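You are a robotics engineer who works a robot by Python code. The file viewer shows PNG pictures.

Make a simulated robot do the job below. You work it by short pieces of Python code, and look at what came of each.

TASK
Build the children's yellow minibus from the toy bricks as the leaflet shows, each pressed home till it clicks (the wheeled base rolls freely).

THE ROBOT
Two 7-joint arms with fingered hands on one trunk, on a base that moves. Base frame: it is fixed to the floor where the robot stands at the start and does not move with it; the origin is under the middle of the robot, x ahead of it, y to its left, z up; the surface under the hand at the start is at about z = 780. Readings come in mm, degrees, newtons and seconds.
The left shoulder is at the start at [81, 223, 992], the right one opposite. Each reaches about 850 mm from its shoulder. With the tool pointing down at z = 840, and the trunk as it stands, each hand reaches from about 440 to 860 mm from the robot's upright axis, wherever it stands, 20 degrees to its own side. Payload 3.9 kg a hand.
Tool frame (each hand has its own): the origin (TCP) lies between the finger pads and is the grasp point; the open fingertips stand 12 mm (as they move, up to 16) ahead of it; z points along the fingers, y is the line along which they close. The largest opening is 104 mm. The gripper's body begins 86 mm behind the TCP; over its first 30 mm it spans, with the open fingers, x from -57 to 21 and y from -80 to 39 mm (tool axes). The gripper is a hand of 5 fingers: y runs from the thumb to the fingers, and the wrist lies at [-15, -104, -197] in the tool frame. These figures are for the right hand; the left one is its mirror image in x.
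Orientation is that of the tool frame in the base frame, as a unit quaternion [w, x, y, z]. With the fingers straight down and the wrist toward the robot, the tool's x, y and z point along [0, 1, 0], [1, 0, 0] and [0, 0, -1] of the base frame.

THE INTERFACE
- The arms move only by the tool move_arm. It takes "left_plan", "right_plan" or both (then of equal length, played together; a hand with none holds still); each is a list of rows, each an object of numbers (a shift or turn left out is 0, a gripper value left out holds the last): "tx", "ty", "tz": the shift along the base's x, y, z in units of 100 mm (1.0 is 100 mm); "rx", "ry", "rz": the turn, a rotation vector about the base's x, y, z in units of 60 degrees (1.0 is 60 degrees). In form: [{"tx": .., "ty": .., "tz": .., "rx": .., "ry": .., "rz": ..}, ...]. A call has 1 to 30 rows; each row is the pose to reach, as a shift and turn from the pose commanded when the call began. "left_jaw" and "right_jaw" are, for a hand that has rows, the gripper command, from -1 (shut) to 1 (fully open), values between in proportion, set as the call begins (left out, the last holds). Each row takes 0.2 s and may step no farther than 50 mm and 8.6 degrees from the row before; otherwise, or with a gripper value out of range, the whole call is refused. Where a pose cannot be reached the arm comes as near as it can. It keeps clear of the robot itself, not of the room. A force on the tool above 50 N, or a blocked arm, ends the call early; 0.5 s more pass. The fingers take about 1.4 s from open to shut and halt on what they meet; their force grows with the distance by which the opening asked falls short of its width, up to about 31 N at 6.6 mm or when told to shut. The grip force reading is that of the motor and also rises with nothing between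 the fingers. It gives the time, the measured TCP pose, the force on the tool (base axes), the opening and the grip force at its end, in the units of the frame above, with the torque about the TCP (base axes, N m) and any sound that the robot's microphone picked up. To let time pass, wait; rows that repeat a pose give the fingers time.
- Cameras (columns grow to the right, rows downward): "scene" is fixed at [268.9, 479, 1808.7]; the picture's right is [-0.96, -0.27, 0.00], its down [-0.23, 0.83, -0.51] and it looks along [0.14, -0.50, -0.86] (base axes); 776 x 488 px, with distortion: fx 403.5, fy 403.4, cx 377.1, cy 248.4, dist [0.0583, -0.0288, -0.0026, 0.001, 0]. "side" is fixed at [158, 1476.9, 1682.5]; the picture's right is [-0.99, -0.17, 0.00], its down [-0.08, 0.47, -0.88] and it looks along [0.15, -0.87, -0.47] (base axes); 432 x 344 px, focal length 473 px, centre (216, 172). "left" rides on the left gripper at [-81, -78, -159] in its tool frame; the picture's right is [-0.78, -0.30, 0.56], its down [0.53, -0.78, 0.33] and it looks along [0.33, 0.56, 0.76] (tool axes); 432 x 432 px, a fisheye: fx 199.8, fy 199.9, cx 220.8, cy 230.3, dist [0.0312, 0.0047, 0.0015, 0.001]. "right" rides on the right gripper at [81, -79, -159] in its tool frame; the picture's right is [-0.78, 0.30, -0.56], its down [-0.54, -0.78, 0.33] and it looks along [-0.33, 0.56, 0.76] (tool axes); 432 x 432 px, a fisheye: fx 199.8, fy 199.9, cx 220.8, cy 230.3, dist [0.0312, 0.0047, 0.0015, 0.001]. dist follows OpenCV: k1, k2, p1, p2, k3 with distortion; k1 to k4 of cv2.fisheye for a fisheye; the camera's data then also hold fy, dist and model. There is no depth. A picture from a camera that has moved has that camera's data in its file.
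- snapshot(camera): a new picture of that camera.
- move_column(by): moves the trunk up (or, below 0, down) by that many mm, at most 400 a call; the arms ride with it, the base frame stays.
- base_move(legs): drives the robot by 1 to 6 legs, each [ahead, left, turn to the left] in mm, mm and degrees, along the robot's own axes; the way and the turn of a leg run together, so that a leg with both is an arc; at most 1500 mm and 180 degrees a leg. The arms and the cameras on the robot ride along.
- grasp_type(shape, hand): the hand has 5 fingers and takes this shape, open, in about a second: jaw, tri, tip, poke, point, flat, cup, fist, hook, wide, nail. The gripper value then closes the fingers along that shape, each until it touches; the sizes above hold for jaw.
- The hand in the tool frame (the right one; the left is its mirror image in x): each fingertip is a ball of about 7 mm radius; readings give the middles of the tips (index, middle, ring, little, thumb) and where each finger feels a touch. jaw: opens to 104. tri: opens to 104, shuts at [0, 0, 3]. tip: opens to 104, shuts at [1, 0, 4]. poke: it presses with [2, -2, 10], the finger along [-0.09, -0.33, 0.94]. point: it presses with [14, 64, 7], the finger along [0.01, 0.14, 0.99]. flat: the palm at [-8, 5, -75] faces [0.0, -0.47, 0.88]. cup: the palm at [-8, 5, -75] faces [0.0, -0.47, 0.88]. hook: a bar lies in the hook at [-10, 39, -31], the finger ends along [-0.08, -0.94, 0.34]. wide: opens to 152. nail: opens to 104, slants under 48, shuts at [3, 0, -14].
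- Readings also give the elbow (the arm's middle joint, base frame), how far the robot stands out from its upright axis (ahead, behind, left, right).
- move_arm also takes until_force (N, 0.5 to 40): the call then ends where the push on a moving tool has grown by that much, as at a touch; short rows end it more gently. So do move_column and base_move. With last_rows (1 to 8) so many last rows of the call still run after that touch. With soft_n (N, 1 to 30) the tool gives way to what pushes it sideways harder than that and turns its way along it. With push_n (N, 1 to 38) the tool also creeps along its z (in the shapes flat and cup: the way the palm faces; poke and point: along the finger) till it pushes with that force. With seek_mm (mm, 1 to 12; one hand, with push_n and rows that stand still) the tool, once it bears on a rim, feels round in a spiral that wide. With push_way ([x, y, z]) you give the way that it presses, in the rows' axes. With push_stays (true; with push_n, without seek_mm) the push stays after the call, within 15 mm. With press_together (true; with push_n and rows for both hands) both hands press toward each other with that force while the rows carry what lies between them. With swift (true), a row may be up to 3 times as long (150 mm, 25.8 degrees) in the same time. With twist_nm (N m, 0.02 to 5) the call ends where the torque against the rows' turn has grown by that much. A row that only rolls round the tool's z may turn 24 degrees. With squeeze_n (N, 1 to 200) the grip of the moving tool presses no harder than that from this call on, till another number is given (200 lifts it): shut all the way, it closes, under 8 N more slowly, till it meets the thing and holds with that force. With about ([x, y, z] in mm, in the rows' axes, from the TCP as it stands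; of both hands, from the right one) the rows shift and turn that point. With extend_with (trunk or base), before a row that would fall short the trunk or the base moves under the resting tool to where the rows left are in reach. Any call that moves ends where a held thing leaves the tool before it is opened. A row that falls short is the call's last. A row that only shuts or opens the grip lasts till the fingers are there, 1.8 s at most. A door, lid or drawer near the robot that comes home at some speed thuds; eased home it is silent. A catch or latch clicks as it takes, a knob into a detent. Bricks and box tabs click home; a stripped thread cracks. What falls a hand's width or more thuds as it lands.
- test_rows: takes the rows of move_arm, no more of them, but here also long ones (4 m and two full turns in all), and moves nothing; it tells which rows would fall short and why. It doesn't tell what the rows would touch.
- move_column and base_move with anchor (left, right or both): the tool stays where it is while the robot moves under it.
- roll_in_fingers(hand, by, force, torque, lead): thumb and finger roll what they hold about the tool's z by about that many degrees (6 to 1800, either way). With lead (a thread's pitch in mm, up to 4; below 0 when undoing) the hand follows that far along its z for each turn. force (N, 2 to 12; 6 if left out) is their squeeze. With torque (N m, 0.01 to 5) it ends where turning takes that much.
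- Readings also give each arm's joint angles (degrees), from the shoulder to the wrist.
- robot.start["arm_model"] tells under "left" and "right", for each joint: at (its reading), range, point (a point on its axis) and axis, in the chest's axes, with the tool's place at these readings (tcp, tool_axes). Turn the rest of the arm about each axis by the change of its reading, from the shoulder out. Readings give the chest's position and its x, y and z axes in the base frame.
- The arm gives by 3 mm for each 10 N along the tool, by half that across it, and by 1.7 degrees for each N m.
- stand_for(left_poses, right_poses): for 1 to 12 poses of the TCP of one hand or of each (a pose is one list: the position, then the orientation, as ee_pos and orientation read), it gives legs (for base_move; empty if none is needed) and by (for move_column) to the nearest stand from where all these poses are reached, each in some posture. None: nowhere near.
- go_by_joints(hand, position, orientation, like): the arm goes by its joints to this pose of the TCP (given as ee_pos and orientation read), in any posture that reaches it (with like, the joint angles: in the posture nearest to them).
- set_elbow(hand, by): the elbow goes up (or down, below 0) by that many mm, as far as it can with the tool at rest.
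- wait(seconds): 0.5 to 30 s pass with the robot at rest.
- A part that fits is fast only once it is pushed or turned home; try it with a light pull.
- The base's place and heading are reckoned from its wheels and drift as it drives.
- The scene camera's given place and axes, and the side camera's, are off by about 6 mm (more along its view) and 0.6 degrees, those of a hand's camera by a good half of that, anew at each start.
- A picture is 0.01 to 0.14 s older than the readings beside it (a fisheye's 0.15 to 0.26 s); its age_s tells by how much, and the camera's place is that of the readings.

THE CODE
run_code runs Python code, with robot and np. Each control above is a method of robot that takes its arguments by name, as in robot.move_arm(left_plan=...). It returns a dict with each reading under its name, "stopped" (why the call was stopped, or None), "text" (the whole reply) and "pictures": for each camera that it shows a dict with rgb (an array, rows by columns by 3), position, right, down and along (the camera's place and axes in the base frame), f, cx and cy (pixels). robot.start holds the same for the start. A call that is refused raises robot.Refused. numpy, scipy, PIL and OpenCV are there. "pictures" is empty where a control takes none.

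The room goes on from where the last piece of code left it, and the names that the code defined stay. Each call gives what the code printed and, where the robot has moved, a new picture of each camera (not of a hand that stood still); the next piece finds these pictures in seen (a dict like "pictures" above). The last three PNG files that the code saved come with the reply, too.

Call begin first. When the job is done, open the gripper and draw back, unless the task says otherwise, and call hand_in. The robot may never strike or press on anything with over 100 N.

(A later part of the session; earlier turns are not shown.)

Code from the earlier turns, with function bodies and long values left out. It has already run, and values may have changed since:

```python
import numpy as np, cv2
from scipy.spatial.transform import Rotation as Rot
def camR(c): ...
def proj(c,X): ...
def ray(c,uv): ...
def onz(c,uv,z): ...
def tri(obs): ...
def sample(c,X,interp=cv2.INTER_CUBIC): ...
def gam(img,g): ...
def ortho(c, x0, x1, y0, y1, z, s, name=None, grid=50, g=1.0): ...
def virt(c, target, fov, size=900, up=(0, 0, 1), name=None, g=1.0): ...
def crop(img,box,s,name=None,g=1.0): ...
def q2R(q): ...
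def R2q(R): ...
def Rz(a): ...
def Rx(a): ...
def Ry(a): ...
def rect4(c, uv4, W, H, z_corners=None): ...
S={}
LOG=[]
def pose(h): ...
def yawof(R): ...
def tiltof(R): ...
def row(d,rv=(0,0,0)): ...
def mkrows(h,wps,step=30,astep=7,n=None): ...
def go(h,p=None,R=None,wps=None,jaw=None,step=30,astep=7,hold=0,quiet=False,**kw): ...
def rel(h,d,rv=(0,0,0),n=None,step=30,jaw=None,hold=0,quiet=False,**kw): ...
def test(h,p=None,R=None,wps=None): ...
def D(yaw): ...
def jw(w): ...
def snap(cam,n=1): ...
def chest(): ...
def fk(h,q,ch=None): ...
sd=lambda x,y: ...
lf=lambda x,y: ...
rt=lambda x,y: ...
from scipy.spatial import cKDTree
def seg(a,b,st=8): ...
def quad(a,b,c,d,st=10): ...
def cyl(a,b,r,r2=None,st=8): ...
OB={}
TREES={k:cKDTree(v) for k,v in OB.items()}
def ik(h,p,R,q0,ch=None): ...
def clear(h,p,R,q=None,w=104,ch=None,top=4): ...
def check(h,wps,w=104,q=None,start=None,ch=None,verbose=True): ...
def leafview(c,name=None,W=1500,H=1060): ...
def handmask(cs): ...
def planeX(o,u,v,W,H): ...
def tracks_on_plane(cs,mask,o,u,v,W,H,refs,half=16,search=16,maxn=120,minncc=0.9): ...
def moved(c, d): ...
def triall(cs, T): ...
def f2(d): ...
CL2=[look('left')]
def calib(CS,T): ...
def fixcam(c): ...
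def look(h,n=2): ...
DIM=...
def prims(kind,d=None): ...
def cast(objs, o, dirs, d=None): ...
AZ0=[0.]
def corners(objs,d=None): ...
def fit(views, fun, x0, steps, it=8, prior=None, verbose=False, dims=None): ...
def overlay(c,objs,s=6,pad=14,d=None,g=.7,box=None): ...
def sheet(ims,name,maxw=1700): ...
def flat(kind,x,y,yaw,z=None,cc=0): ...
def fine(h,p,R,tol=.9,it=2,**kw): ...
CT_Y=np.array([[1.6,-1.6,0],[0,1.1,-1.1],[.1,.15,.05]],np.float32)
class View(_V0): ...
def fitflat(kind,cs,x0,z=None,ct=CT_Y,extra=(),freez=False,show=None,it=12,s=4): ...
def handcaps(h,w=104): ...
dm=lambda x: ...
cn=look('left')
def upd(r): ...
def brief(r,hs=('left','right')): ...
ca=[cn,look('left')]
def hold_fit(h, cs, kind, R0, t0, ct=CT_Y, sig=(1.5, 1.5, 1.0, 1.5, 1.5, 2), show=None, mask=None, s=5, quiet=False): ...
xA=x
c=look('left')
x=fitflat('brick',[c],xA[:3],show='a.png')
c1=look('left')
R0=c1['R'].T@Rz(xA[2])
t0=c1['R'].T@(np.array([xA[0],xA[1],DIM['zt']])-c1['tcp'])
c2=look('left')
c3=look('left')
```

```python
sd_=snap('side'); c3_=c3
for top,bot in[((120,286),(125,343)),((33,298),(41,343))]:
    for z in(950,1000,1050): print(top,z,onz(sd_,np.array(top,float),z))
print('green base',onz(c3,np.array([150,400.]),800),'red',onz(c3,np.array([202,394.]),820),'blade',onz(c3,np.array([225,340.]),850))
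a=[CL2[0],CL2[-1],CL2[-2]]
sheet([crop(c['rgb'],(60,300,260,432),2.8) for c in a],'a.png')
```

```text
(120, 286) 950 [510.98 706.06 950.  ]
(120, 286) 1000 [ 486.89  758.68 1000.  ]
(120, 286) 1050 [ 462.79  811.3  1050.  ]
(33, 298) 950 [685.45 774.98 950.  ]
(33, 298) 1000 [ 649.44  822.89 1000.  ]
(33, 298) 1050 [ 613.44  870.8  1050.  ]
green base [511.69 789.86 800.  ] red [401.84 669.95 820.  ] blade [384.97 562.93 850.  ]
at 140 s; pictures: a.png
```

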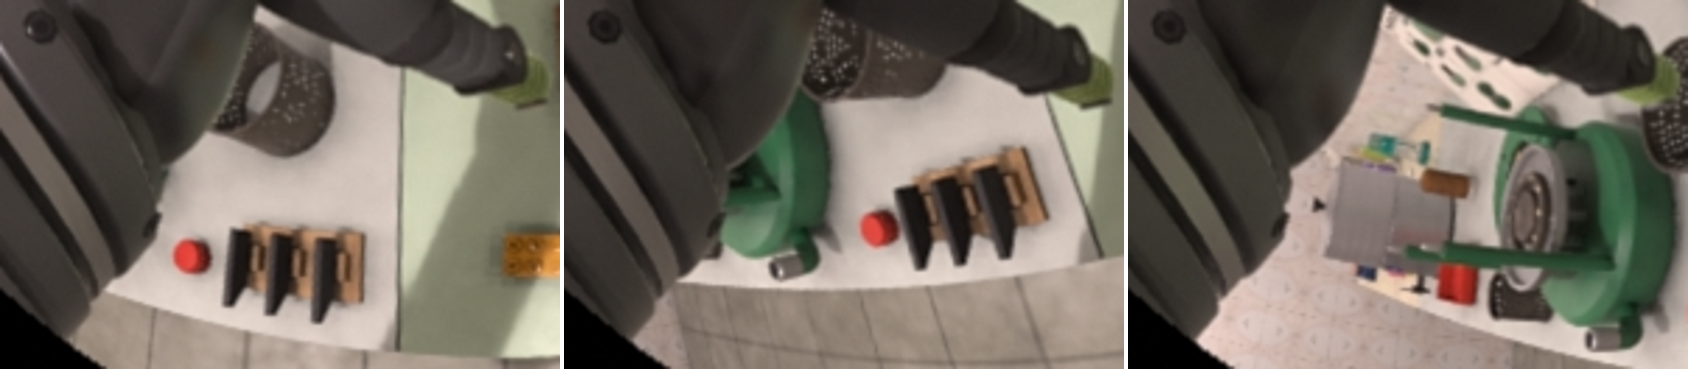

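```python
cc=CL2[-2]
print(tri([(sd_,np.array([120,286.])),(cc,np.array([60+(1400-1128)/2.8,300+250/2.8]))]))
print(tri([(sd_,np.array([33,298.])),(cc,np.array([60+(1428-1128)/2.8,300+106/2.8]))]))
OB['press']=np.vstack([cyl((462,812,780),(462,812,1070),12),cyl((640,830,780),(640,830,1070),12),cyl((550,820,780),(550,820,870),115),cyl((402,670,780),(402,670,820),14)]); TREES['press']=cKDTree(OB['press'])
OB['other']=np.vstack([cyl((750,600,780),(750,600,900),85),cyl((560,590,780),(560,590,890),55),quad((370,550,850),(385,650,850),(445,640,850),(435,540,850)),quad((375,522,792),(385,650,792),(445,640,792),(437,515,792))]); TREES['other']=cKDTree(OB['other'])
wl=[((390,520,980),D(-30)),((380,640,1000),D(-30))]
check('left',wl,w=64)
wr=[((400,250,1110),D(-8)),((444,399,950),D(-8)),((444,399,808),D(-8))]
check('right',wr,w=64); print(test('right',wps=wr))
```

```text
(array([ 475.2 ,  784.82, 1025.09]), [array([-0.2, -0.2]), array([0.1, 0.2])])
(array([ 642.83,  831.26, 1008.39]), [array([0.2, 0.1]), array([-0.1, -0.1])])
to [390. 520. 980.] err 0 q [86, 72, -79, 130, 68, -65, 40] el [166, 852, 1152] [('other', ('thumb', 82)), ('press', ('thumb', 171)), ('auger', ('idx', 188))]
to [ 380.  640. 1000.] err 0 q [87, 92, -78, 125, 86, -60, 14] el [60, 891, 1165] [('other', ('mid', 117)), ('press', ('palm', 121)), ('auger', ('idx', 266))]
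to [ 400.  250. 1110.] err 0 q [98, 22, -70, 107, 64, -104, 76] el [223, -25, 1202] [('mill', ('mid', 89)), ('auger', ('idx', 269)), ('bar', ('mid', 328))]
to [444. 399. 950.] err 0 q [86, -2, -85, 86, 46, -92, 85] el [260, 107, 1127] [('auger', ('mid', 127)), ('mill', ('mid', 131)), ('other', ('idx', 148))]
to [444. 399. 808.] err 0 q [74, -3, -96, 79, 35, -79, 90] el [244, 115, 1055] [('auger', ('lit', 48)), ('other', ('thumb', 104)), ('mill', ('fore', 117))]
every row is in reach
right fingertips at the last pose, as now bent (base frame): [[481.0, 403.0, 804.0], [479.0, 386.0, 804.0], [436.0, 375.0, 874.0], [433.0, 363.0, 879.0], [408.0, 405.0, 805.0]]
at 140 s; pictures: scene, side
```

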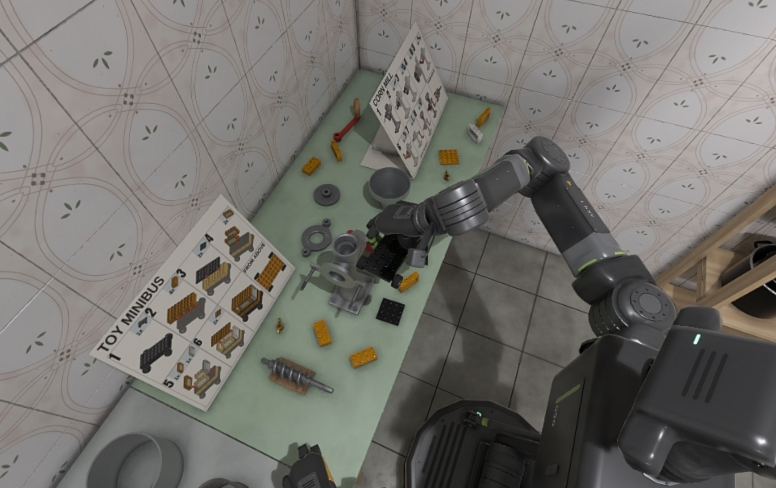

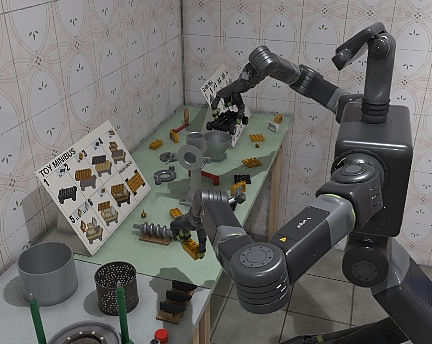

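```python
go('left',wps=wl,step=25)
go('right',wps=wr[:2],step=25)
go('right',(444,399,850),D(-8),step=15)
cr=look('right'); cl=look('left')
ortho(cl,300,620,230,560,780,2.5,'a.png')
```

```text
L [377.  638.1 999.7] yaw -29.7 tilt 0.2 F [-0.6, -0.9, -0.4] T [0.03, 0.01, -0.02] w 51.8 gf 24.9 q [84, 93, -74, 126, 86, -59, 14] el [58, 890, 1170] touch [[-9.5, 31.5, 4.6], [9.1, 32.2, 4.6], None, None, [0.4, -31.5, 3.4]]
R [444.  398.9 946.6] yaw -8.0 tilt 0.2 F [-0.5, -0.2, -1.1] T [0.0, -0.02, 0.0] w 55.6 gf 14.4 q [88, -1, -87, 87, 48, -90, 87] el [262, 100, 1135] touch [[9.5, 31.8, 3.6], [-8.4, 32.0, 4.5], None, None, [2.0, -31.0, 2.8]]
R [444.1 397.4 852.4] yaw -8.0 tilt 0.3 F [0.8, -0.1, -0.4] T [-0.03, -0.01, 0.0] w 55.3 gf 15.7 q [77, -1, -92, 84, 37, -84, 88] el [250, 104, 1073] touch [[9.2, 32.2, 3.9], [-8.0, 32.1, 4.2], None, None, [1.7, -31.1, 2.3]]
at 149 s; pictures: scene, right, left, side, a.png
```

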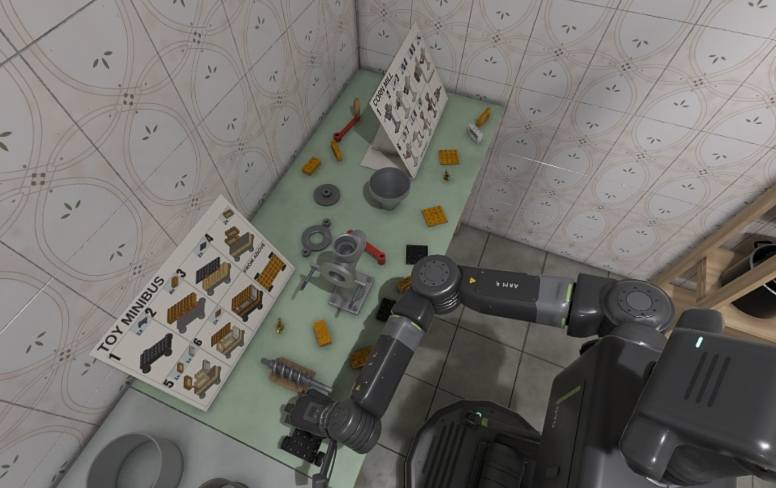

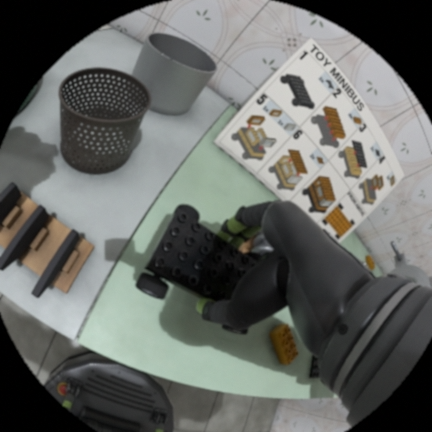

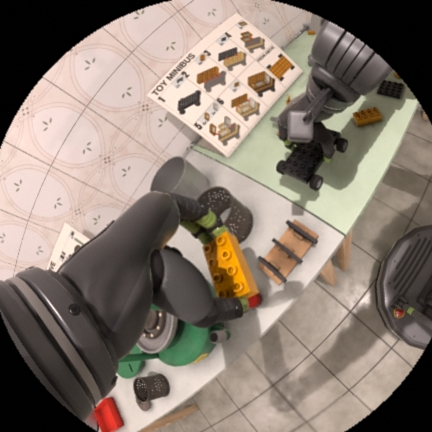

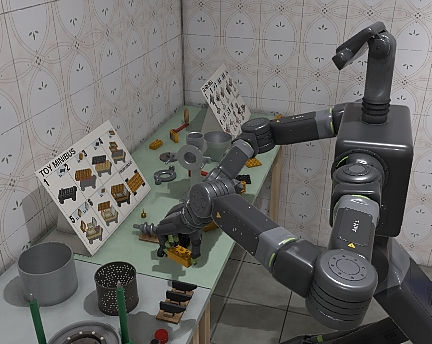

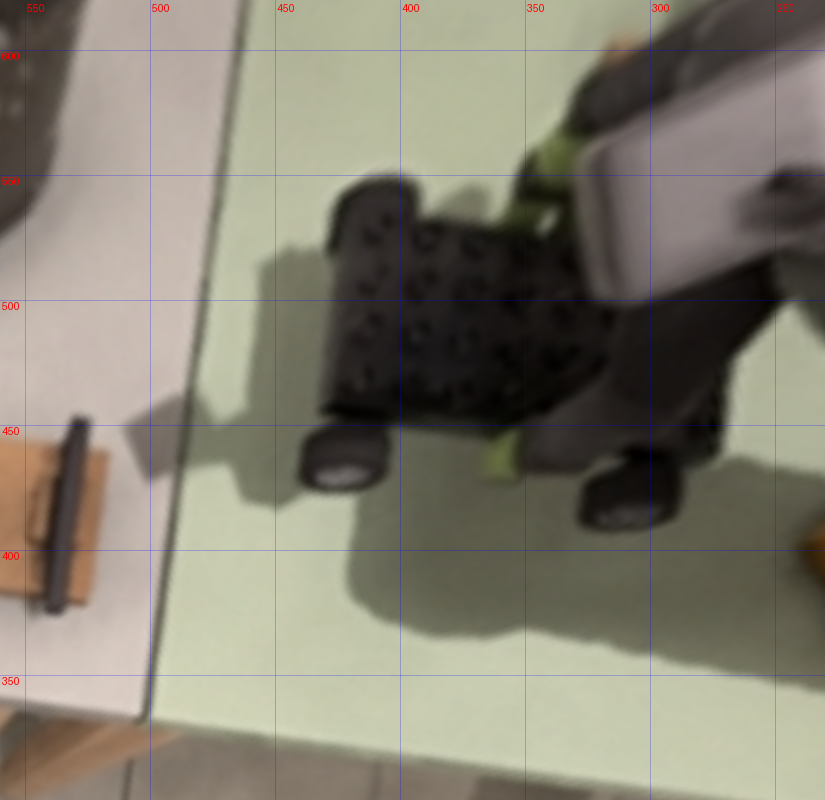

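```python
go('right',(438,402,818),D(-8),step=8)
r=rel('right',(0,0,-15),n=12,until_force=2.5)
r=rel('right',(0,0,0),n=1,jaw=jw(80))
r=rel('right',(0,0,45),step=7)
cr=[look('right')]
xb=fitflat('base',cr,[438,402,82],ct=None,show='a.png')
```

```text
R [439.1 403.4 818.1] yaw -8.0 tilt 0.3 F [-0.5, 0.7, -1.0] T [-0.03, 0.03, -0.01] w 56.3 gf 15.3 q [72, -3, -93, 81, 33, -83, 89] el [244, 111, 1052] touch [[8.5, 31.6, 4.2], [-8.1, 31.5, 3.5], None, None, [0.9, -30.6, 3.5]]
R [438.2 402.  808. ] yaw -8.1 tilt 0.3 F [-0.1, 0.0, 0.9] T [0.01, 0.02, -0.01] w 56.4 gf 15.1 q [71, -3, -94, 80, 32, -82, 89] el [242, 112, 1047] touch [[7.2, 31.8, 4.2], [-8.7, 31.4, 3.2], None, None, [1.3, -31.8, 3.1]]
   stopped in row 10 (right hand): the force on the tool changed by as much as was asked; the commanded pose now lies on the row's line, as far along as the tool got
R [438.  402.7 808. ] yaw -8.0 tilt 0.3 F [0.0, 0.27, 0.33] T [0.03, 0.03, -0.01] w 81.6 gf 0.1 q [71, -3, -94, 80, 32, -82, 89] el [242, 113, 1046] 
R [439.3 403.6 853.4] yaw -8.0 tilt 0.3 F [0.2, -0.8, 0.2] T [-0.02, 0.01, 0.02] w 81.6 gf 0.0 q [75, -2, -90, 84, 35, -87, 87] el [248, 109, 1065] 
base [438.81 402.95  81.42] sd [0.06 0.07 0.06] rms 2.26
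at 157 s; pictures: scene, right, side, a.png
```

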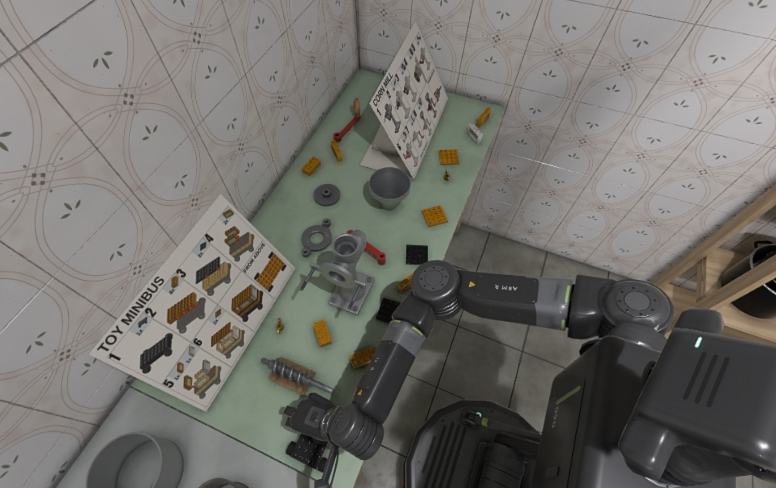

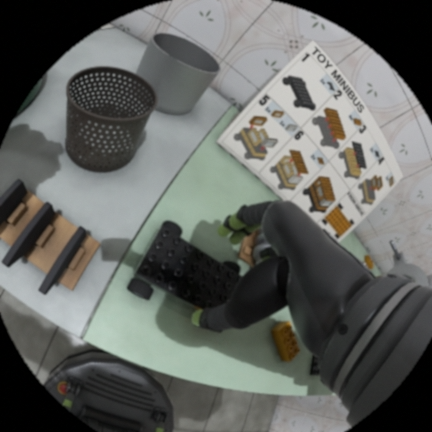

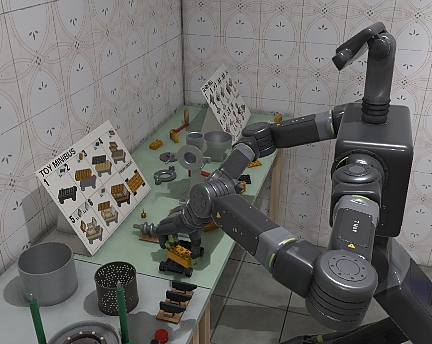

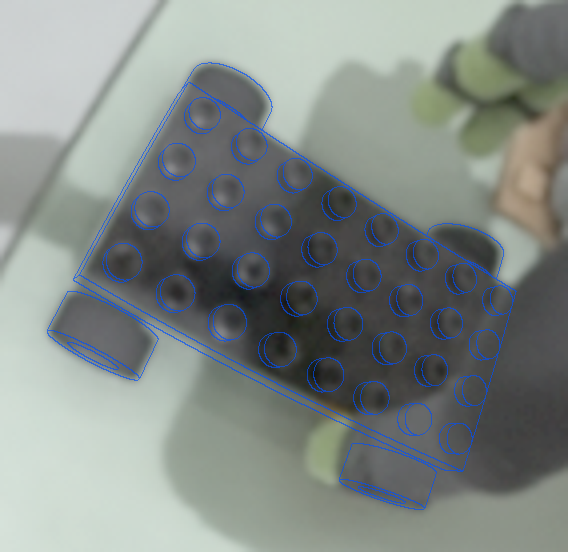

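```python
wr=[((430,390,950),None),((320,200,1080),D(10)),((270,60,1050),D(10))]
check('right',wr,w=80)
go('right',wps=wr,step=30)
wl=[((400,540,960),D(-20)),((450,490,880),D(-8)),((480,470,860),D(-8)),((470,440,870),D(-35)),((440,440,850),D(-8))]
check('left',wl,w=64)
go('left',*wl[0],quiet=True)
cb=[]
for p,R in wl[1:]:
    go('left',p,R,step=15,astep=5,quiet=True); cb.append(look('left'))
o0=[flat('base',*xb)]
V=[View(c,o0) for c in cb]
dm=lambda x:{**DIM,'base_lo':x[3],'base_hi':x[4],'wr':x[5],'wx':x[6],'wy0':x[7],'wy1':x[8]}
x=fit(V,lambda x,i:[flat('base',*x[:3])],[*xb,21,30.5,14,49,34,46],[.5,.5,.7,.7,.5,.5,.5,.5,.5],it=12,dims=dm); print(x,fit.sd,fit.rms)
sheet([overlay(c,[flat('base',*x[:3])],d=dm(x),s=4,pad=8,g=.5) for c in cb],'a.png',maxw=1300)
for c in cb: fitflat('base',[c],x[:3],ct=None)
```

```text
to [430. 390. 950.] err 0 q [83, 0, -82, 91, 43, -95, 85] el [257, 97, 1111] [('auger', ('mid', 88)), ('mill', ('upper', 136)), ('other', ('thumb', 140))]
to [ 320.  200. 1080.] err 0 q [90, 40, -62, 129, 70, -97, 63] el [163, -107, 1161] [('mill', ('mid', 99)), ('auger', ('mid', 135)), ('other', ('idx', 199))]
to [ 270.   60. 1050.] err 0 q [79, 75, -56, 137, 79, -80, 43] el [-14, -195, 1155] [('mill', ('mid', 101)), ('bar', ('mid', 271)), ('auger', ('idx', 283))]
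R [ 267.2   60.3 1048.1] yaw 9.8 tilt 0.2 F [0.4, -0.6, 0.4] T [0.0, 0.02, -0.01] w 81.6 gf 0.1 q [77, 75, -53, 138, 78, -81, 44] el [-10, -196, 1147] 
to [400. 540. 960.] err 0 q [81, 73, -79, 129, 60, -67, 50] el [159, 854, 1146] [('other', ('mid', 92)), ('press', ('wrist', 161)), ('auger', ('idx', 238))]
to [450. 490. 880.] err 0 q [73, 56, -83, 117, 42, -71, 69] el [227, 796, 1100] [('other', ('thumb', 45)), ('press', ('thumb', 154)), ('auger', ('idx', 156))]
to [480. 470. 860.] err 0 q [72, 50, -84, 109, 40, -68, 68] el [247, 770, 1089] [('other', ('lit', 34)), ('auger', ('idx', 132)), ('press', ('fore', 148))]
to [470. 440. 870.] err 0 q [75, 51, -86, 107, 55, -53, 38] el [246, 775, 1101] [('other', ('lit', 54)), ('auger', ('idx', 91)), ('press', ('fore', 143))]
to [440. 440. 850.] err 0 q [69, 47, -84, 115, 35, -75, 75] el [251, 758, 1072] [('other', ('lit', 71)), ('auger', ('idx', 94)), ('press', ('upper', 148))]
[437.98 405.15  81.55  20.03  31.51  13.92  49.13  30.83  46.43] [0.02 0.01 0.01 0.32 0.04 0.02 0.02 1.36 0.02] 2.431677878177993
base [437.81 404.98  81.45] sd [0.03 0.02 0.03] rms 2.34
base [438.3  404.86  81.55] sd [0.03 0.03 0.03] rms 2.37
base [438.53 405.27  81.58] sd [0.03 0.02 0.03] rms 2.55
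base [438.2  404.97  81.53] sd [0.04 0.04 0.05] rms 2.59
at 171 s; pictures: scene, right, left, side, a.png
```

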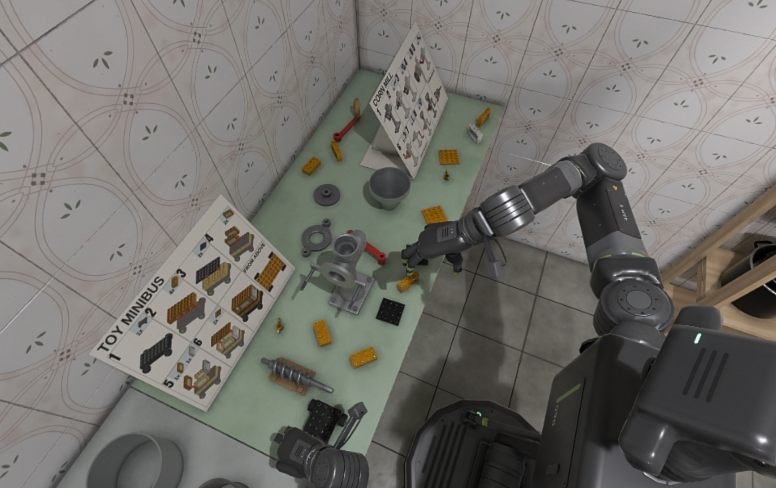

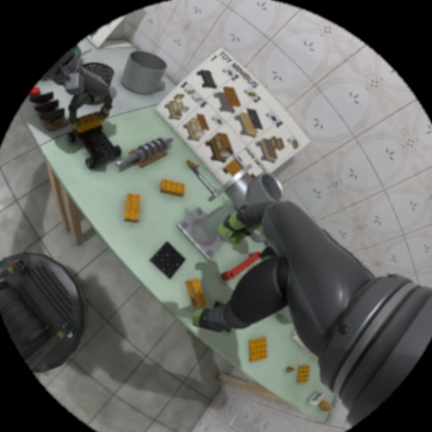

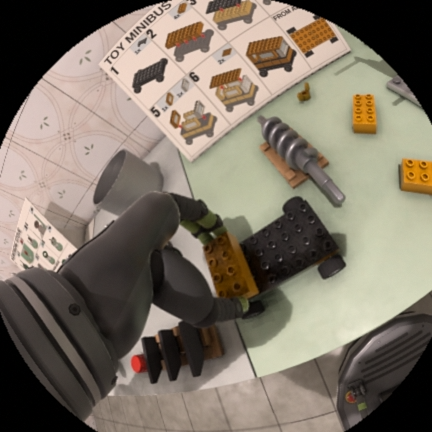

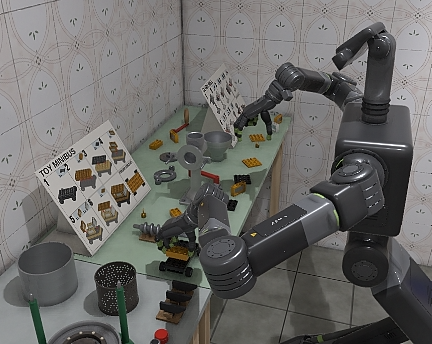

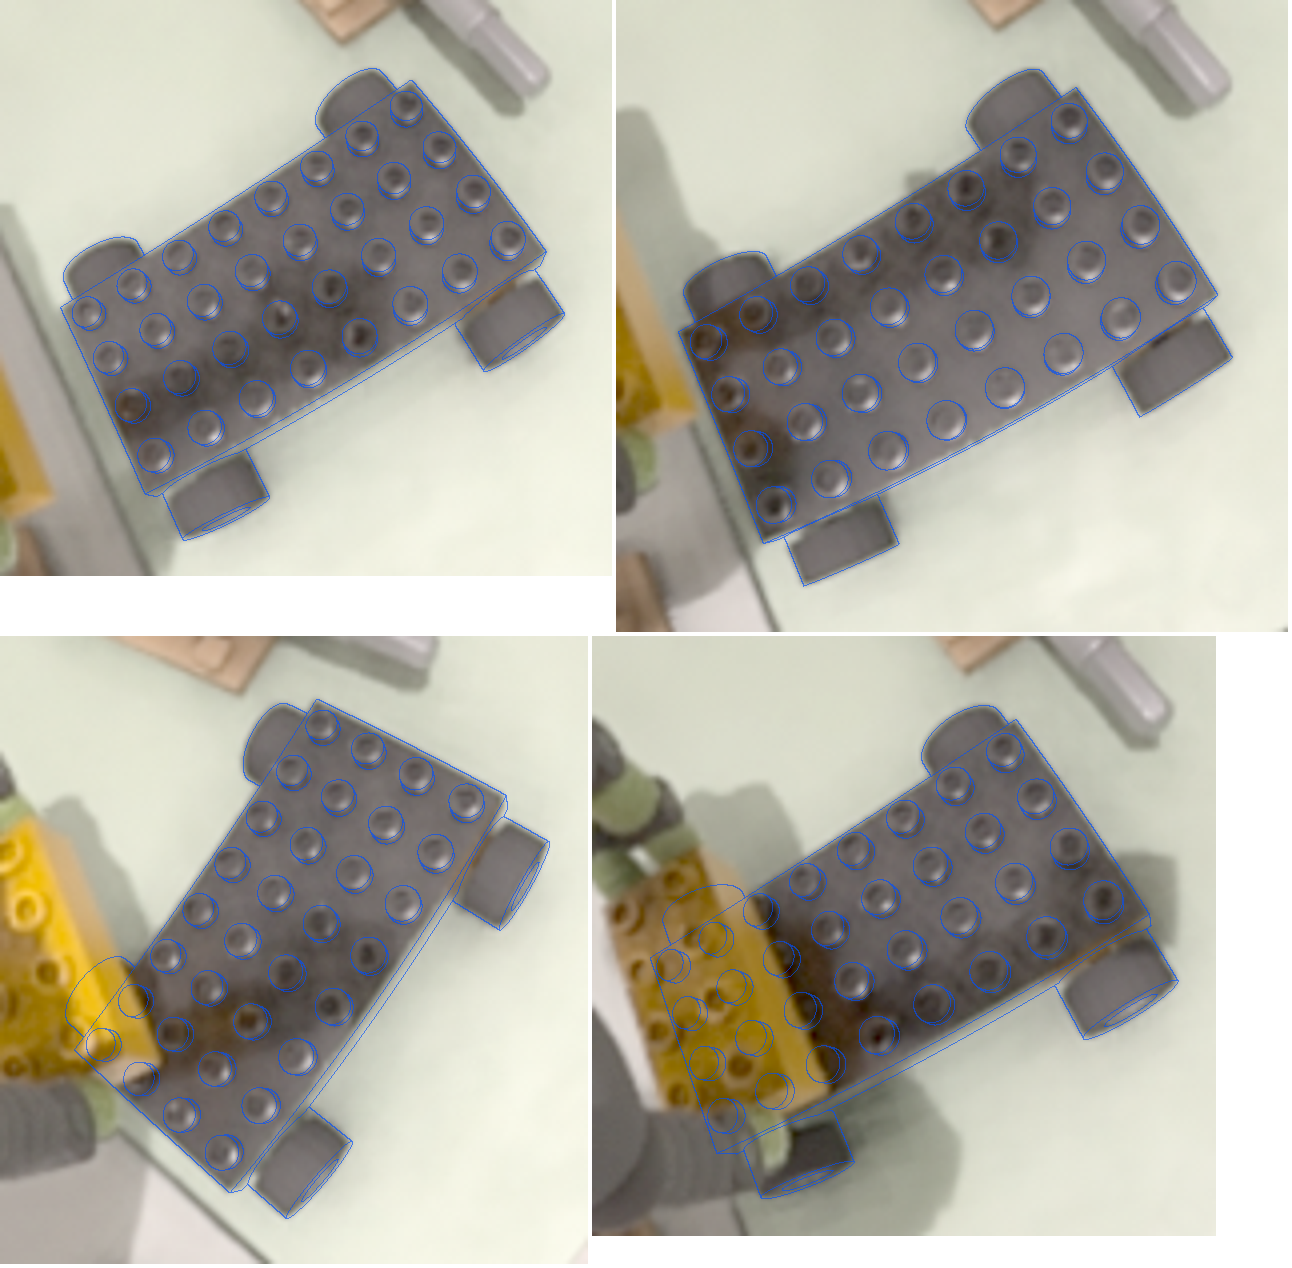

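```python
src=open('lib5.py').read()
src=src.replace("""                    if k==0: l[m]=cc*NL+5
""","""                    if k==0:
                        e2=ex[mm]**2+ey[mm]**2; dt=np.float32(d['sh'])*np.abs(inv[2][m]); f2=(ex[mm]+dt*dx[m])**2+(ey[mm]+dt*dy[m])**2
                        l[m]=cc*NL+np.where(e2>d['si']**2,5,np.where(f2>d['si']**2,14,15))
""").replace("sill=0)","si=3.0)")
open('lib5.py','w').write(src)
i0=src.index('def cast('); i1=src.index('AZ0=[0.]'); exec(src[i0:i1])
DIM.update(base_lo=21.,base_hi=31.4,wr=14.,wx=49.,wy0=34.,wy1=46.2,si=3.0)
def mkmask(cs,thr=105):
    ms=[]
    for c in cs:
        a=cv2.GaussianBlur(c['rgb'].astype(np.float32),(0,0),.7); R,G,B=a[...,0],a[...,1],a[...,2]
        yel=(R>1.25*G)&(G>1.25*B)
        lime=(G>.93*R)&(B<.72*G)
        ms.append(((a.max(2)<thr)&~yel)|lime)
    m=(np.mean(ms,0)>.8).astype(np.uint8)
    m=cv2.morphologyEx(m,cv2.MORPH_OPEN,np.ones((2,2),np.uint8)); m=cv2.morphologyEx(m,cv2.MORPH_CLOSE,np.ones((3,3),np.uint8))
    return cv2.dilate(m,cv2.getStructuringElement(cv2.MORPH_ELLIPSE,(5,5)))
ML64=mkmask(cb+[c2,c3],125)
dm=lambda x:{**DIM,'sr':x[4],'si':x[5],'sh':x[6]}
V=[View(c,[flat('brick',*xA)]) for c in ca]
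x2=fit(V,lambda x,i:[flat('brick',*x[:4])],[*xA,4.7,3,4.4],[.5,.5,1,.5,.3,.3,.5],it=10,dims=dm); print(x2,fit.sd,fit.rms)
for c in [c1,c2,c3]+cb: hold_fit('left',[c],'brick',R0,np.array([.5,0,17.]),mask=ML64,sig=(1.5,.5,1,1,1.5,.6))
HR,Ht=hold_fit('left',[c2,c3]+cb,'brick',R0,np.array([.5,0,17.]),mask=ML64,sig=(1.5,.5,1,1,1.5,.6))
im=cb[0]['rgb'].copy(); im[ML64>0,2]=255
def held(c,kind,HR,Ht,cc=1): return (kind,cc,c['R']@HR,c['tcp']+c['R']@Ht)
sheet([crop(im,(150,180,300,340),3.4)]+[overlay(c,[held(c,'brick',HR,Ht)],s=6,pad=8,g=.9) for c in (c2,cb[0],cb[2])],'a.png',maxw=2000)
```

```text
[337.04 329.11  94.13 779.55   4.89   3.09   3.96] [0.02 0.04 0.05 0.07 0.03 0.04 0.08] 2.8360625878574326
in hand t [ 1.2  -0.24 18.17] up [ -0.55  -0.45 -57.3 ] x axis angle -89.98 sd [0.18 0.21 0.26 0.35 0.34 0.2 ] rms 1.62
in hand t [ 1.54 -0.73 18.3 ] up [ -0.73   0.31 -57.29] x axis angle -88.41 sd [0.15 0.2  0.27 0.33 0.33 0.2 ] rms 1.66
in hand t [ 0.35 -0.69 18.15] up [  0.11  -0.16 -57.3 ] x axis angle -89.98 sd [0.19 0.21 0.29 0.36 0.33 0.22] rms 1.57
in hand t [ 0.86 -0.13 18.57] up [ -0.96  -1.04 -57.28] x axis angle -89.43 sd [0.18 0.22 0.35 0.41 0.44 0.23] rms 1.21
in hand t [ 0.61 -0.21 18.39] up [ -0.53  -0.79 -57.29] x axis angle -89.34 sd [0.19 0.25 0.35 0.45 0.46 0.26] rms 1.09
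in hand t [ 0.13 -0.76 17.73] up [ -0.05  -0.32 -57.3 ] x axis angle -89.85 sd [0.18 0.2  0.29 0.37 0.37 0.22] rms 1.67
in hand t [ 0.48 -0.59 17.94] up [ -0.29  -0.55 -57.3 ] x axis angle -89.52 sd [0.19 0.24 0.36 0.44 0.46 0.25] rms 1.09
in hand t [ 0.49 -0.73 17.95] up [ -0.32  -0.22 -57.3 ] x axis angle -89.63 sd [0.08 0.11 0.15 0.19 0.17 0.11] rms 1.44
at 171 s; pictures: a.png
```

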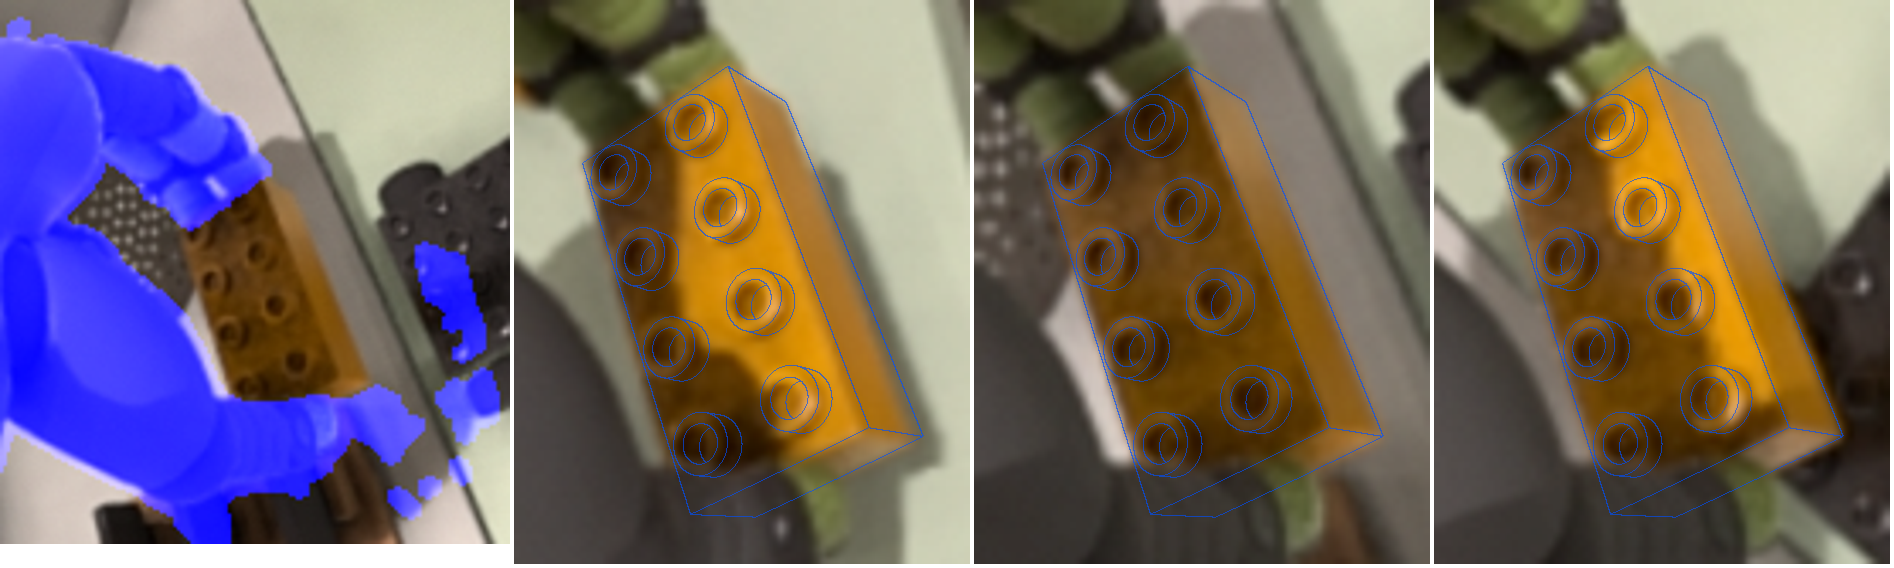

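```python
BUS=[]   # (kind, colour class, x, y, yaw, z) in the base's frame
def busobjs(xb,parts=None,z=None):
    R=Rz(xb[2]); t=np.array([xb[0],xb[1],DIM['zt'] if z is None else z])
    return [('base',0,R,t)]+[(k,cc,R@Rz(a),t+R@np.array([x,y,zz])) for k,cc,x,y,a,zz in (BUS if parts is None else parts)]
def slotpose(xb,s): return busobjs(xb,[s])[1][2:]
def tcp_for(xb,s,HR,Ht,dz=0,off=(0,0)):
    Rw,tw=slotpose(xb,s); R=Rw@HR.T
    return tw+[0,0,dz]+Rz(xb[2])@np.array([off[0],off[1],0])-R@Ht,R
def busfit(cs,xb,hp=None,mask=None,show=None,s=5,freez=False,ct=None,quiet=False,g=.55):
    AZ0[0]=np.radians(xb[2])
    ex=lambda c:[held(c,*hp,cc=5)] if hp else []
    V=[View(c,busobjs(xb),mask=mask,ct=ct) for c in cs]
    if freez: x=fit(V,lambda x,i:busobjs(x[:3],z=x[3])+ex(cs[i]),[*xb[:3],DIM['zt']],[.4,.4,.5,.5],it=10)
    else: x=fit(V,lambda x,i:busobjs(x)+ex(cs[i]),xb[:3],[.4,.4,.5],it=10)
    if not quiet: print('bus',x,'sd',fit.sd,'rms %.2f'%fit.rms)
    if show: sheet([overlay(c,busobjs(x,z=x[3] if freez else None)+ex(c),s=s,pad=8,g=g) for c in cs],show)
    return x
def offset(c,xb,s,HR,Ht):
    Rw,tw=slotpose(xb,s); _,_,Rp,tp=held(c,'',HR,Ht)
    d=Rz(xb[2]).T@(tp-tw); a=Rz(xb[2]).T@Rot.from_matrix(Rp@Rw.T).as_rotvec(degrees=True)
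    print('offset along,across,up',d,'turn',a); return d,a
def level(HR):
    a=np.degrees(np.arctan2(HR[1,0],HR[0,0])); return Rz(a)@np.diag([1,-1,-1.])
xb=np.array([438.1,405.05,81.55]); s1=('brick',1,16,0,90,DIM['base_hi'])
Ht=np.array([.15,-.9,17.2]); HRl=level(HR)
p,R=tcp_for(xb,s1,HRl,Ht,dz=9); print(p,yawof(R))
go('left',p+[0,0,6],R,step=8); fine('left',p,R,step=4)
c=look('left'); ML64[:,262:]=0
xb=busfit([c],xb,hp=('brick',HRl,Ht),mask=ML64,show='a.png')
offset(c,xb,s1,HRl,Ht)
a,b=hold_fit('left',[c],'brick',HRl,Ht,mask=ML64,sig=(1,1,.2,.3,1,.6)); offset(c,xb,s1,a,b)
```

```text
[441.32 420.6  836.3 ] -8.080549141412599
L [441.8 422.8 842.8] yaw -8.0 tilt 0.2 F [0.4, -0.5, 1.0] T [0.0, 0.02, 0.01] w 51.7 gf 24.8 q [70, 44, -86, 114, 35, -75, 77] el [266, 742, 1071] touch [[-8.8, 32.7, 4.3], [9.0, 32.1, 3.7], None, None, [-0.1, -32.2, 2.7]]
bus [437.92 405.27  81.57] sd [0.03 0.03 0.03] rms 2.06
offset along,across,up [-0.05  0.81 10.02] turn [-0.47  0.2   0.02]
in hand t [ 0.36 -1.11 17.1 ] up [ -0.85  -0.06 -57.29] x axis angle -89.68 sd [0.15 0.17 0.18 0.26 0.49 0.23] rms 1.11
offset along,across,up [ 0.16  1.01 10.12] turn [-0.52 -0.66  0.08]
at 174 s; pictures: scene, left, side, a.png
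```

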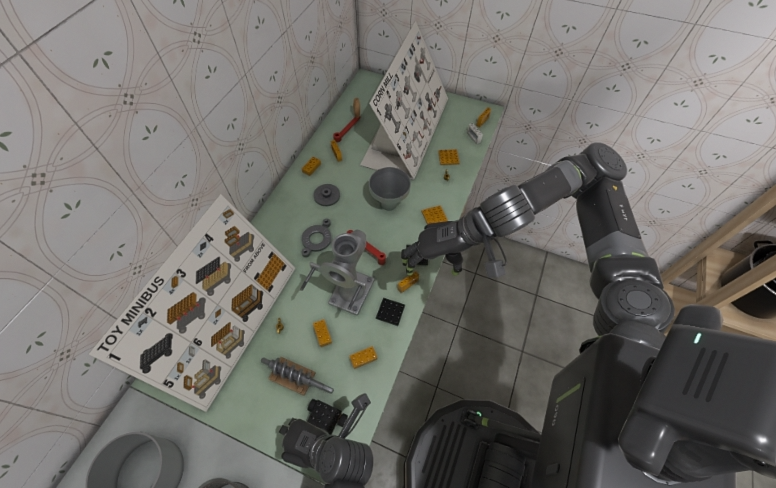

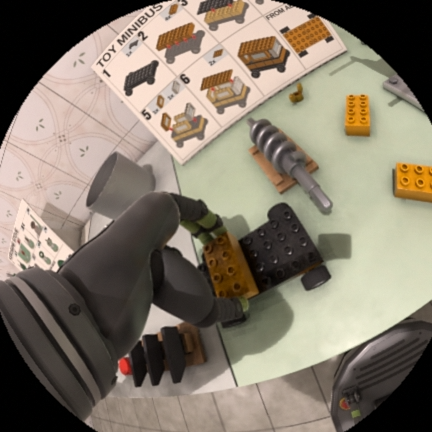

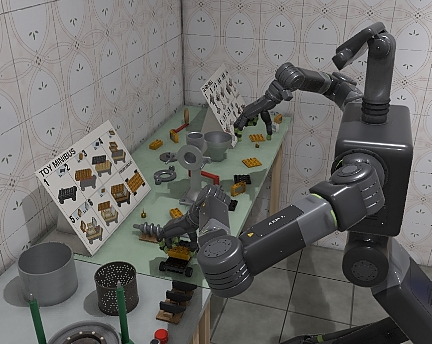

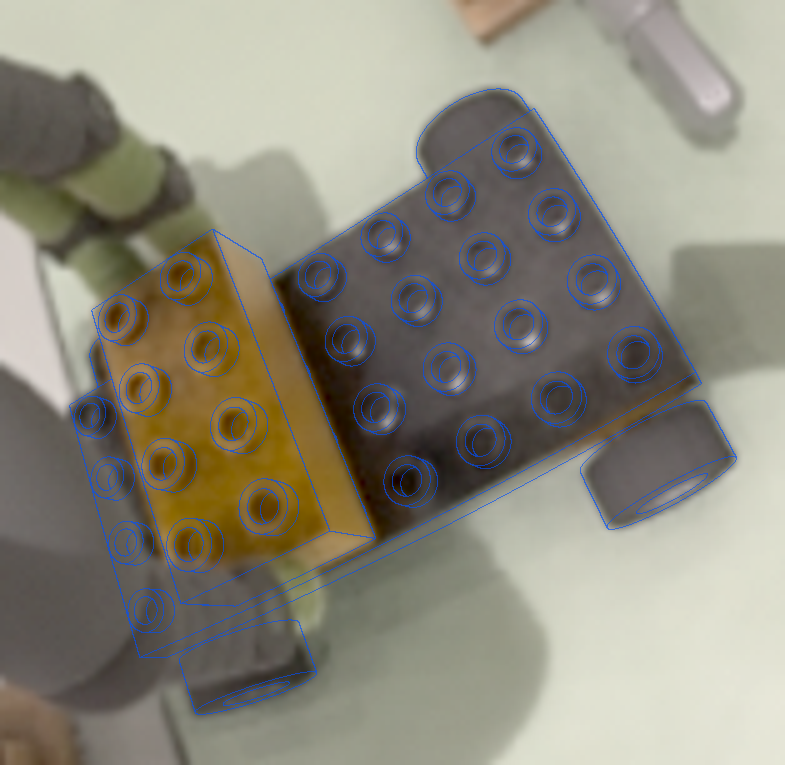

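```python
def bmove(h,d,a=(0,0,0),**kw): return rel(h,Rz(xb[2])@np.array(d,float),Rz(xb[2])@np.array(a,float),**kw)
bmove('left',(0,-.9,-3),(.4,0,0),n=2,quiet=True)
c=look('left'); xb=busfit([c],xb,hp=('brick',HRl,Ht),mask=ML64); offset(c,xb,s1,HRl,Ht)
r=rel('left',(0,0,-9),n=15,until_force=3)
c=look('left'); brief(LOG[-1],['left']); xb=busfit([c],xb,hp=('brick',HRl,Ht),mask=ML64,show='a.png'); offset(c,xb,s1,HRl,Ht)
```

```text
bus [438.63 404.32  81.55] sd [0.03 0.03 0.03] rms 2.10
offset along,across,up [-0.29 -1.03  6.64] turn [ 0.25 -0.09  0.06]
L [441.  420.3 832. ] yaw -8.0 tilt 0.3 F [0.1, 0.0, -0.1] T [-0.02, -0.01, 0.04] w 51.7 gf 25.0 q [69, 44, -86, 113, 33, -74, 77] el [264, 741, 1062] touch [[-10.1, 32.8, 3.7], [9.2, 31.8, 4.5], None, None, [0.2, -31.5, 3.1]]
   stopped in row 7 (left hand): the force on the tool changed by as much as was asked; the commanded pose now lies on the row's line, as far along as the tool got
L [441.  420.3 832. ] yaw -8.0 tilt 0.3 F [-0.36, -0.07, 0.33] T [-0.01, -0.04, -0.01] w 51.7 gf 24.8 q [69, 44, -86, 113, 33, -74, 77] el [264, 741, 1062] touch [[-9.4, 31.7, 3.6], [8.8, 32.1, 4.0], None, None, [-0.2, -32.2, 3.2]]
bus [438.3  404.11  81.48] sd [0.03 0.02 0.03] rms 2.11
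offset along,across,up [-0.07  0.04  4.73] turn [ 0.16 -0.1   0.16]
at 178 s; pictures: scene, left, side, a.png
```

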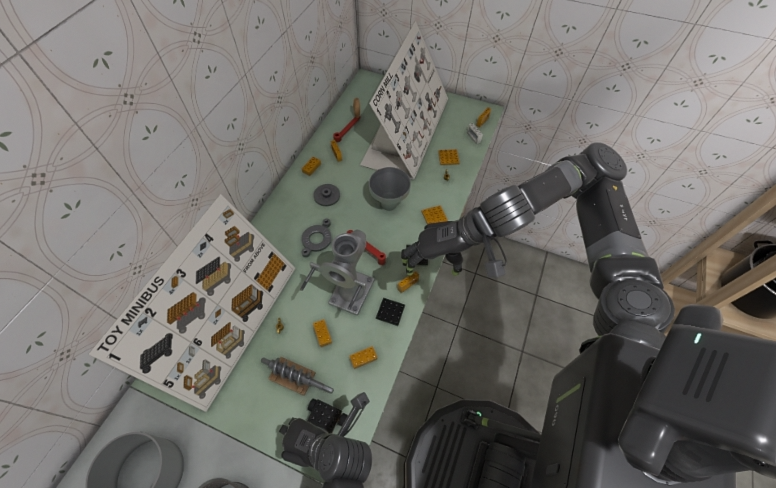

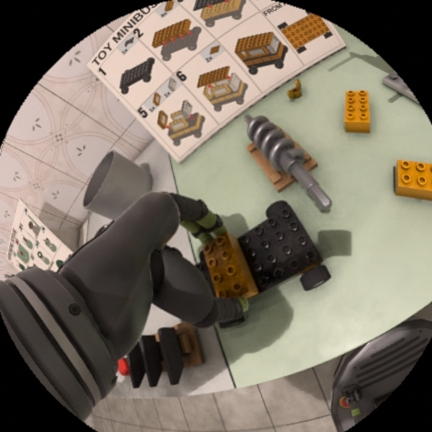

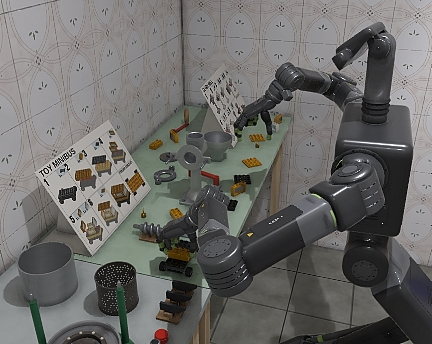

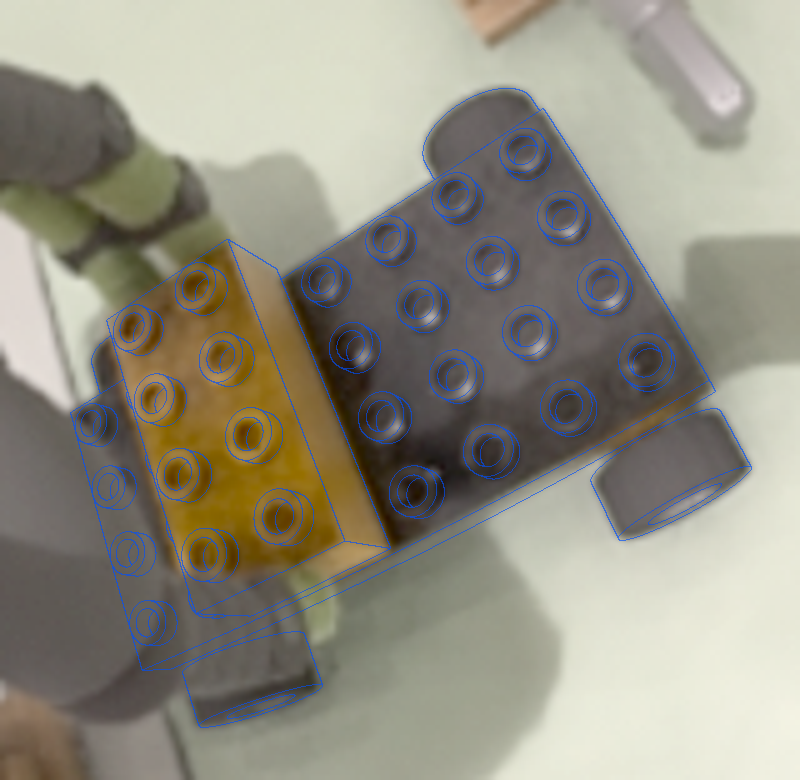

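```python
def push(h,f,n=5,**kw):
    r=rel(h,(0,0,0),n=n,push_n=f,quiet=True,**kw); p,R=pose(h)
    extra=[l for l in r['text'].split('\n') if not l.startswith(('left_','right_','time_s','trunk travel','robot x','stands out','chest ','left joints allow','right joints allow'))]
    print('push',f,p,'F',r.get(h+'_mean force'),S[h+'_force'],'T',S[h+'_ft_torque'],'w',S[h+'_grip_width'],r.get(h+'_touch'),extra)
    return r
for f in(6,12):
    r=push('left',f)
c=look('left'); xb=busfit([c],xb,hp=('brick',HRl,Ht),mask=ML64,show='a.png'); offset(c,xb,s1,HRl,Ht); brief(LOG[-1],['left'])
```

```text
push 6 [440.9 419.8 831.1] F [-0.38, 0.04, 4.61] [-0.4, -0.2, 5.9] T [-0.02, -0.02, 0.02] w 51.7 [[-8.7, 31.8, 4.1], [9.3, 30.9, 5.2], None, None, [-0.3, -32.8, 3.5]] []
push 12 [441.9 418.9 830.2] F [-1.44, 0.42, 9.77] [-2.2, 1.1, 11.5] T [-0.04, 0.03, -0.07] w 51.4 [[-9.2, 30.9, 3.6], [9.7, 30.4, 4.1], None, None, [-0.2, -32.8, 3.7]] []
bus [437.77 403.06  81.54] sd [0.03 0.02 0.03] rms 2.13
offset along,across,up [-0.17 -0.87  2.75] turn [-0.13  0.   -0.03]
L [441.9 418.8 830.2] yaw -8.1 tilt 0.2 F [-1.6, 0.29, 11.55] T [-0.03, 0.01, -0.04] w 51.4 gf 25.0 q [68, 44, -86, 113, 33, -74, 77] el [260, 739, 1059] touch [[-8.3, 30.9, 3.7], [9.3, 31.3, 3.8], None, None, [0.8, -33.0, 2.9]]
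at 181 s; pictures: scene, side, a.png
```

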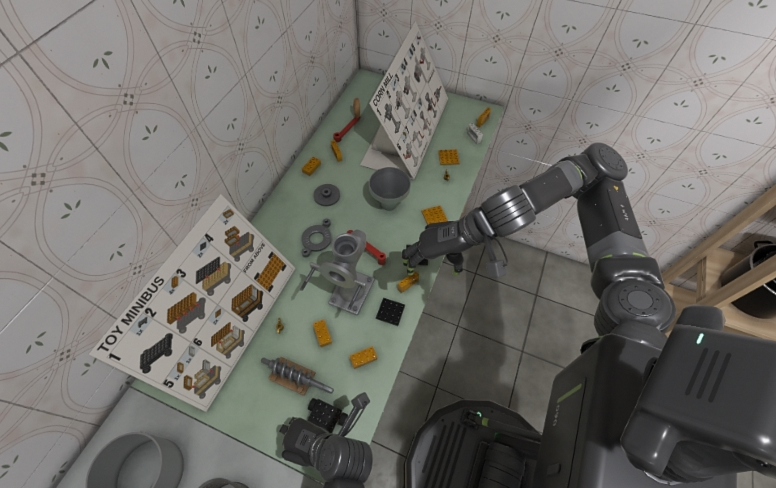

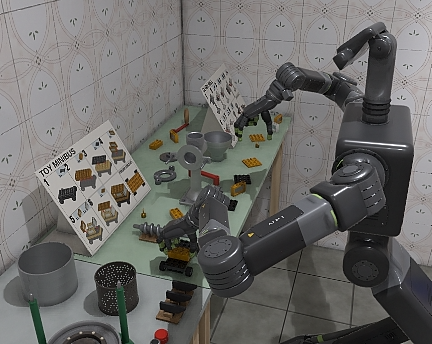

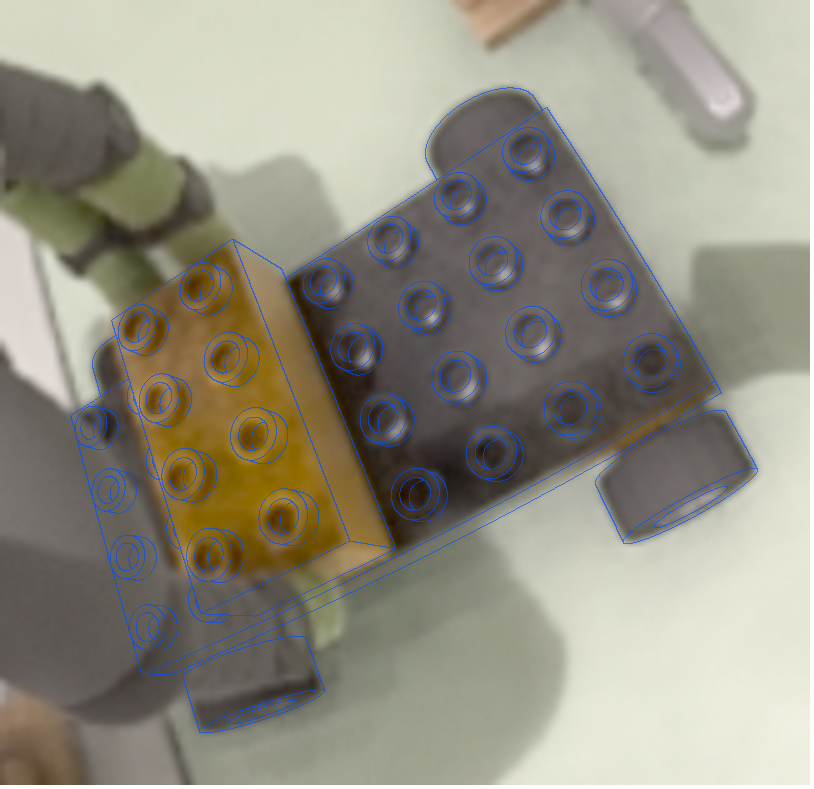

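```python
for f in(17,22,27):
    r=push('left',f)
    if 'click' in r['text']: break
c=look('left'); xb=busfit([c],xb,hp=('brick',HRl,Ht),mask=ML64,show='a.png'); offset(c,xb,s1,HRl,Ht); brief(LOG[-1],['left'])
a,b=hold_fit('left',[c],'brick',HRl,Ht,mask=ML64,sig=(1,1,1,1,1,.6)); offset(c,xb,s1,a,b)
```

```text
push 17 [442.  418.8 830.3] F [-1.64, 0.36, 15.05] [-1.6, -0.1, 17.2] T [0.01, 0.03, -0.06] w 51.4 [[-9.7, 31.2, 4.5], [10.1, 31.1, 3.9], None, None, [0.5, -32.9, 2.6]] []
push 22 [442.3 418.6 826.5] F [-1.57, 0.57, 18.02] [-2.0, 0.1, 20.0] T [0.02, 0.13, -0.02] w 52.0 [[-8.5, 31.1, 3.9], [9.1, 30.9, 2.8], None, None, [0.4, -33.4, 3.5]] ['heard: click']
bus [437.61 402.63  81.39] sd [0.03 0.02 0.03] rms 2.18
offset along,across,up [-0.17 -1.3  -1.  ] turn [-0.22  0.1   0.11]
L [442.3 418.6 826.5] yaw -8.1 tilt 0.3 F [-2.25, 0.11, 20.53] T [0.05, 0.16, 0.0] w 52.0 gf 25.0 q [68, 44, -86, 112, 32, -74, 77] el [262, 740, 1060] touch [[-9.4, 30.4, 4.7], [9.2, 31.2, 3.3], None, None, [-0.6, -33.4, 2.6]]
in hand t [ 0.86 -1.66 16.02] up [ -0.53  -0.7  -57.29] x axis angle -89.44 sd [0.22 0.28 0.38 0.44 0.44 0.26] rms 1.13
offset along,across,up [ 0.53 -0.53  0.17] turn [-0.92 -0.43 -0.08]
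at 183 s; pictures: scene, left, side, a.png
```

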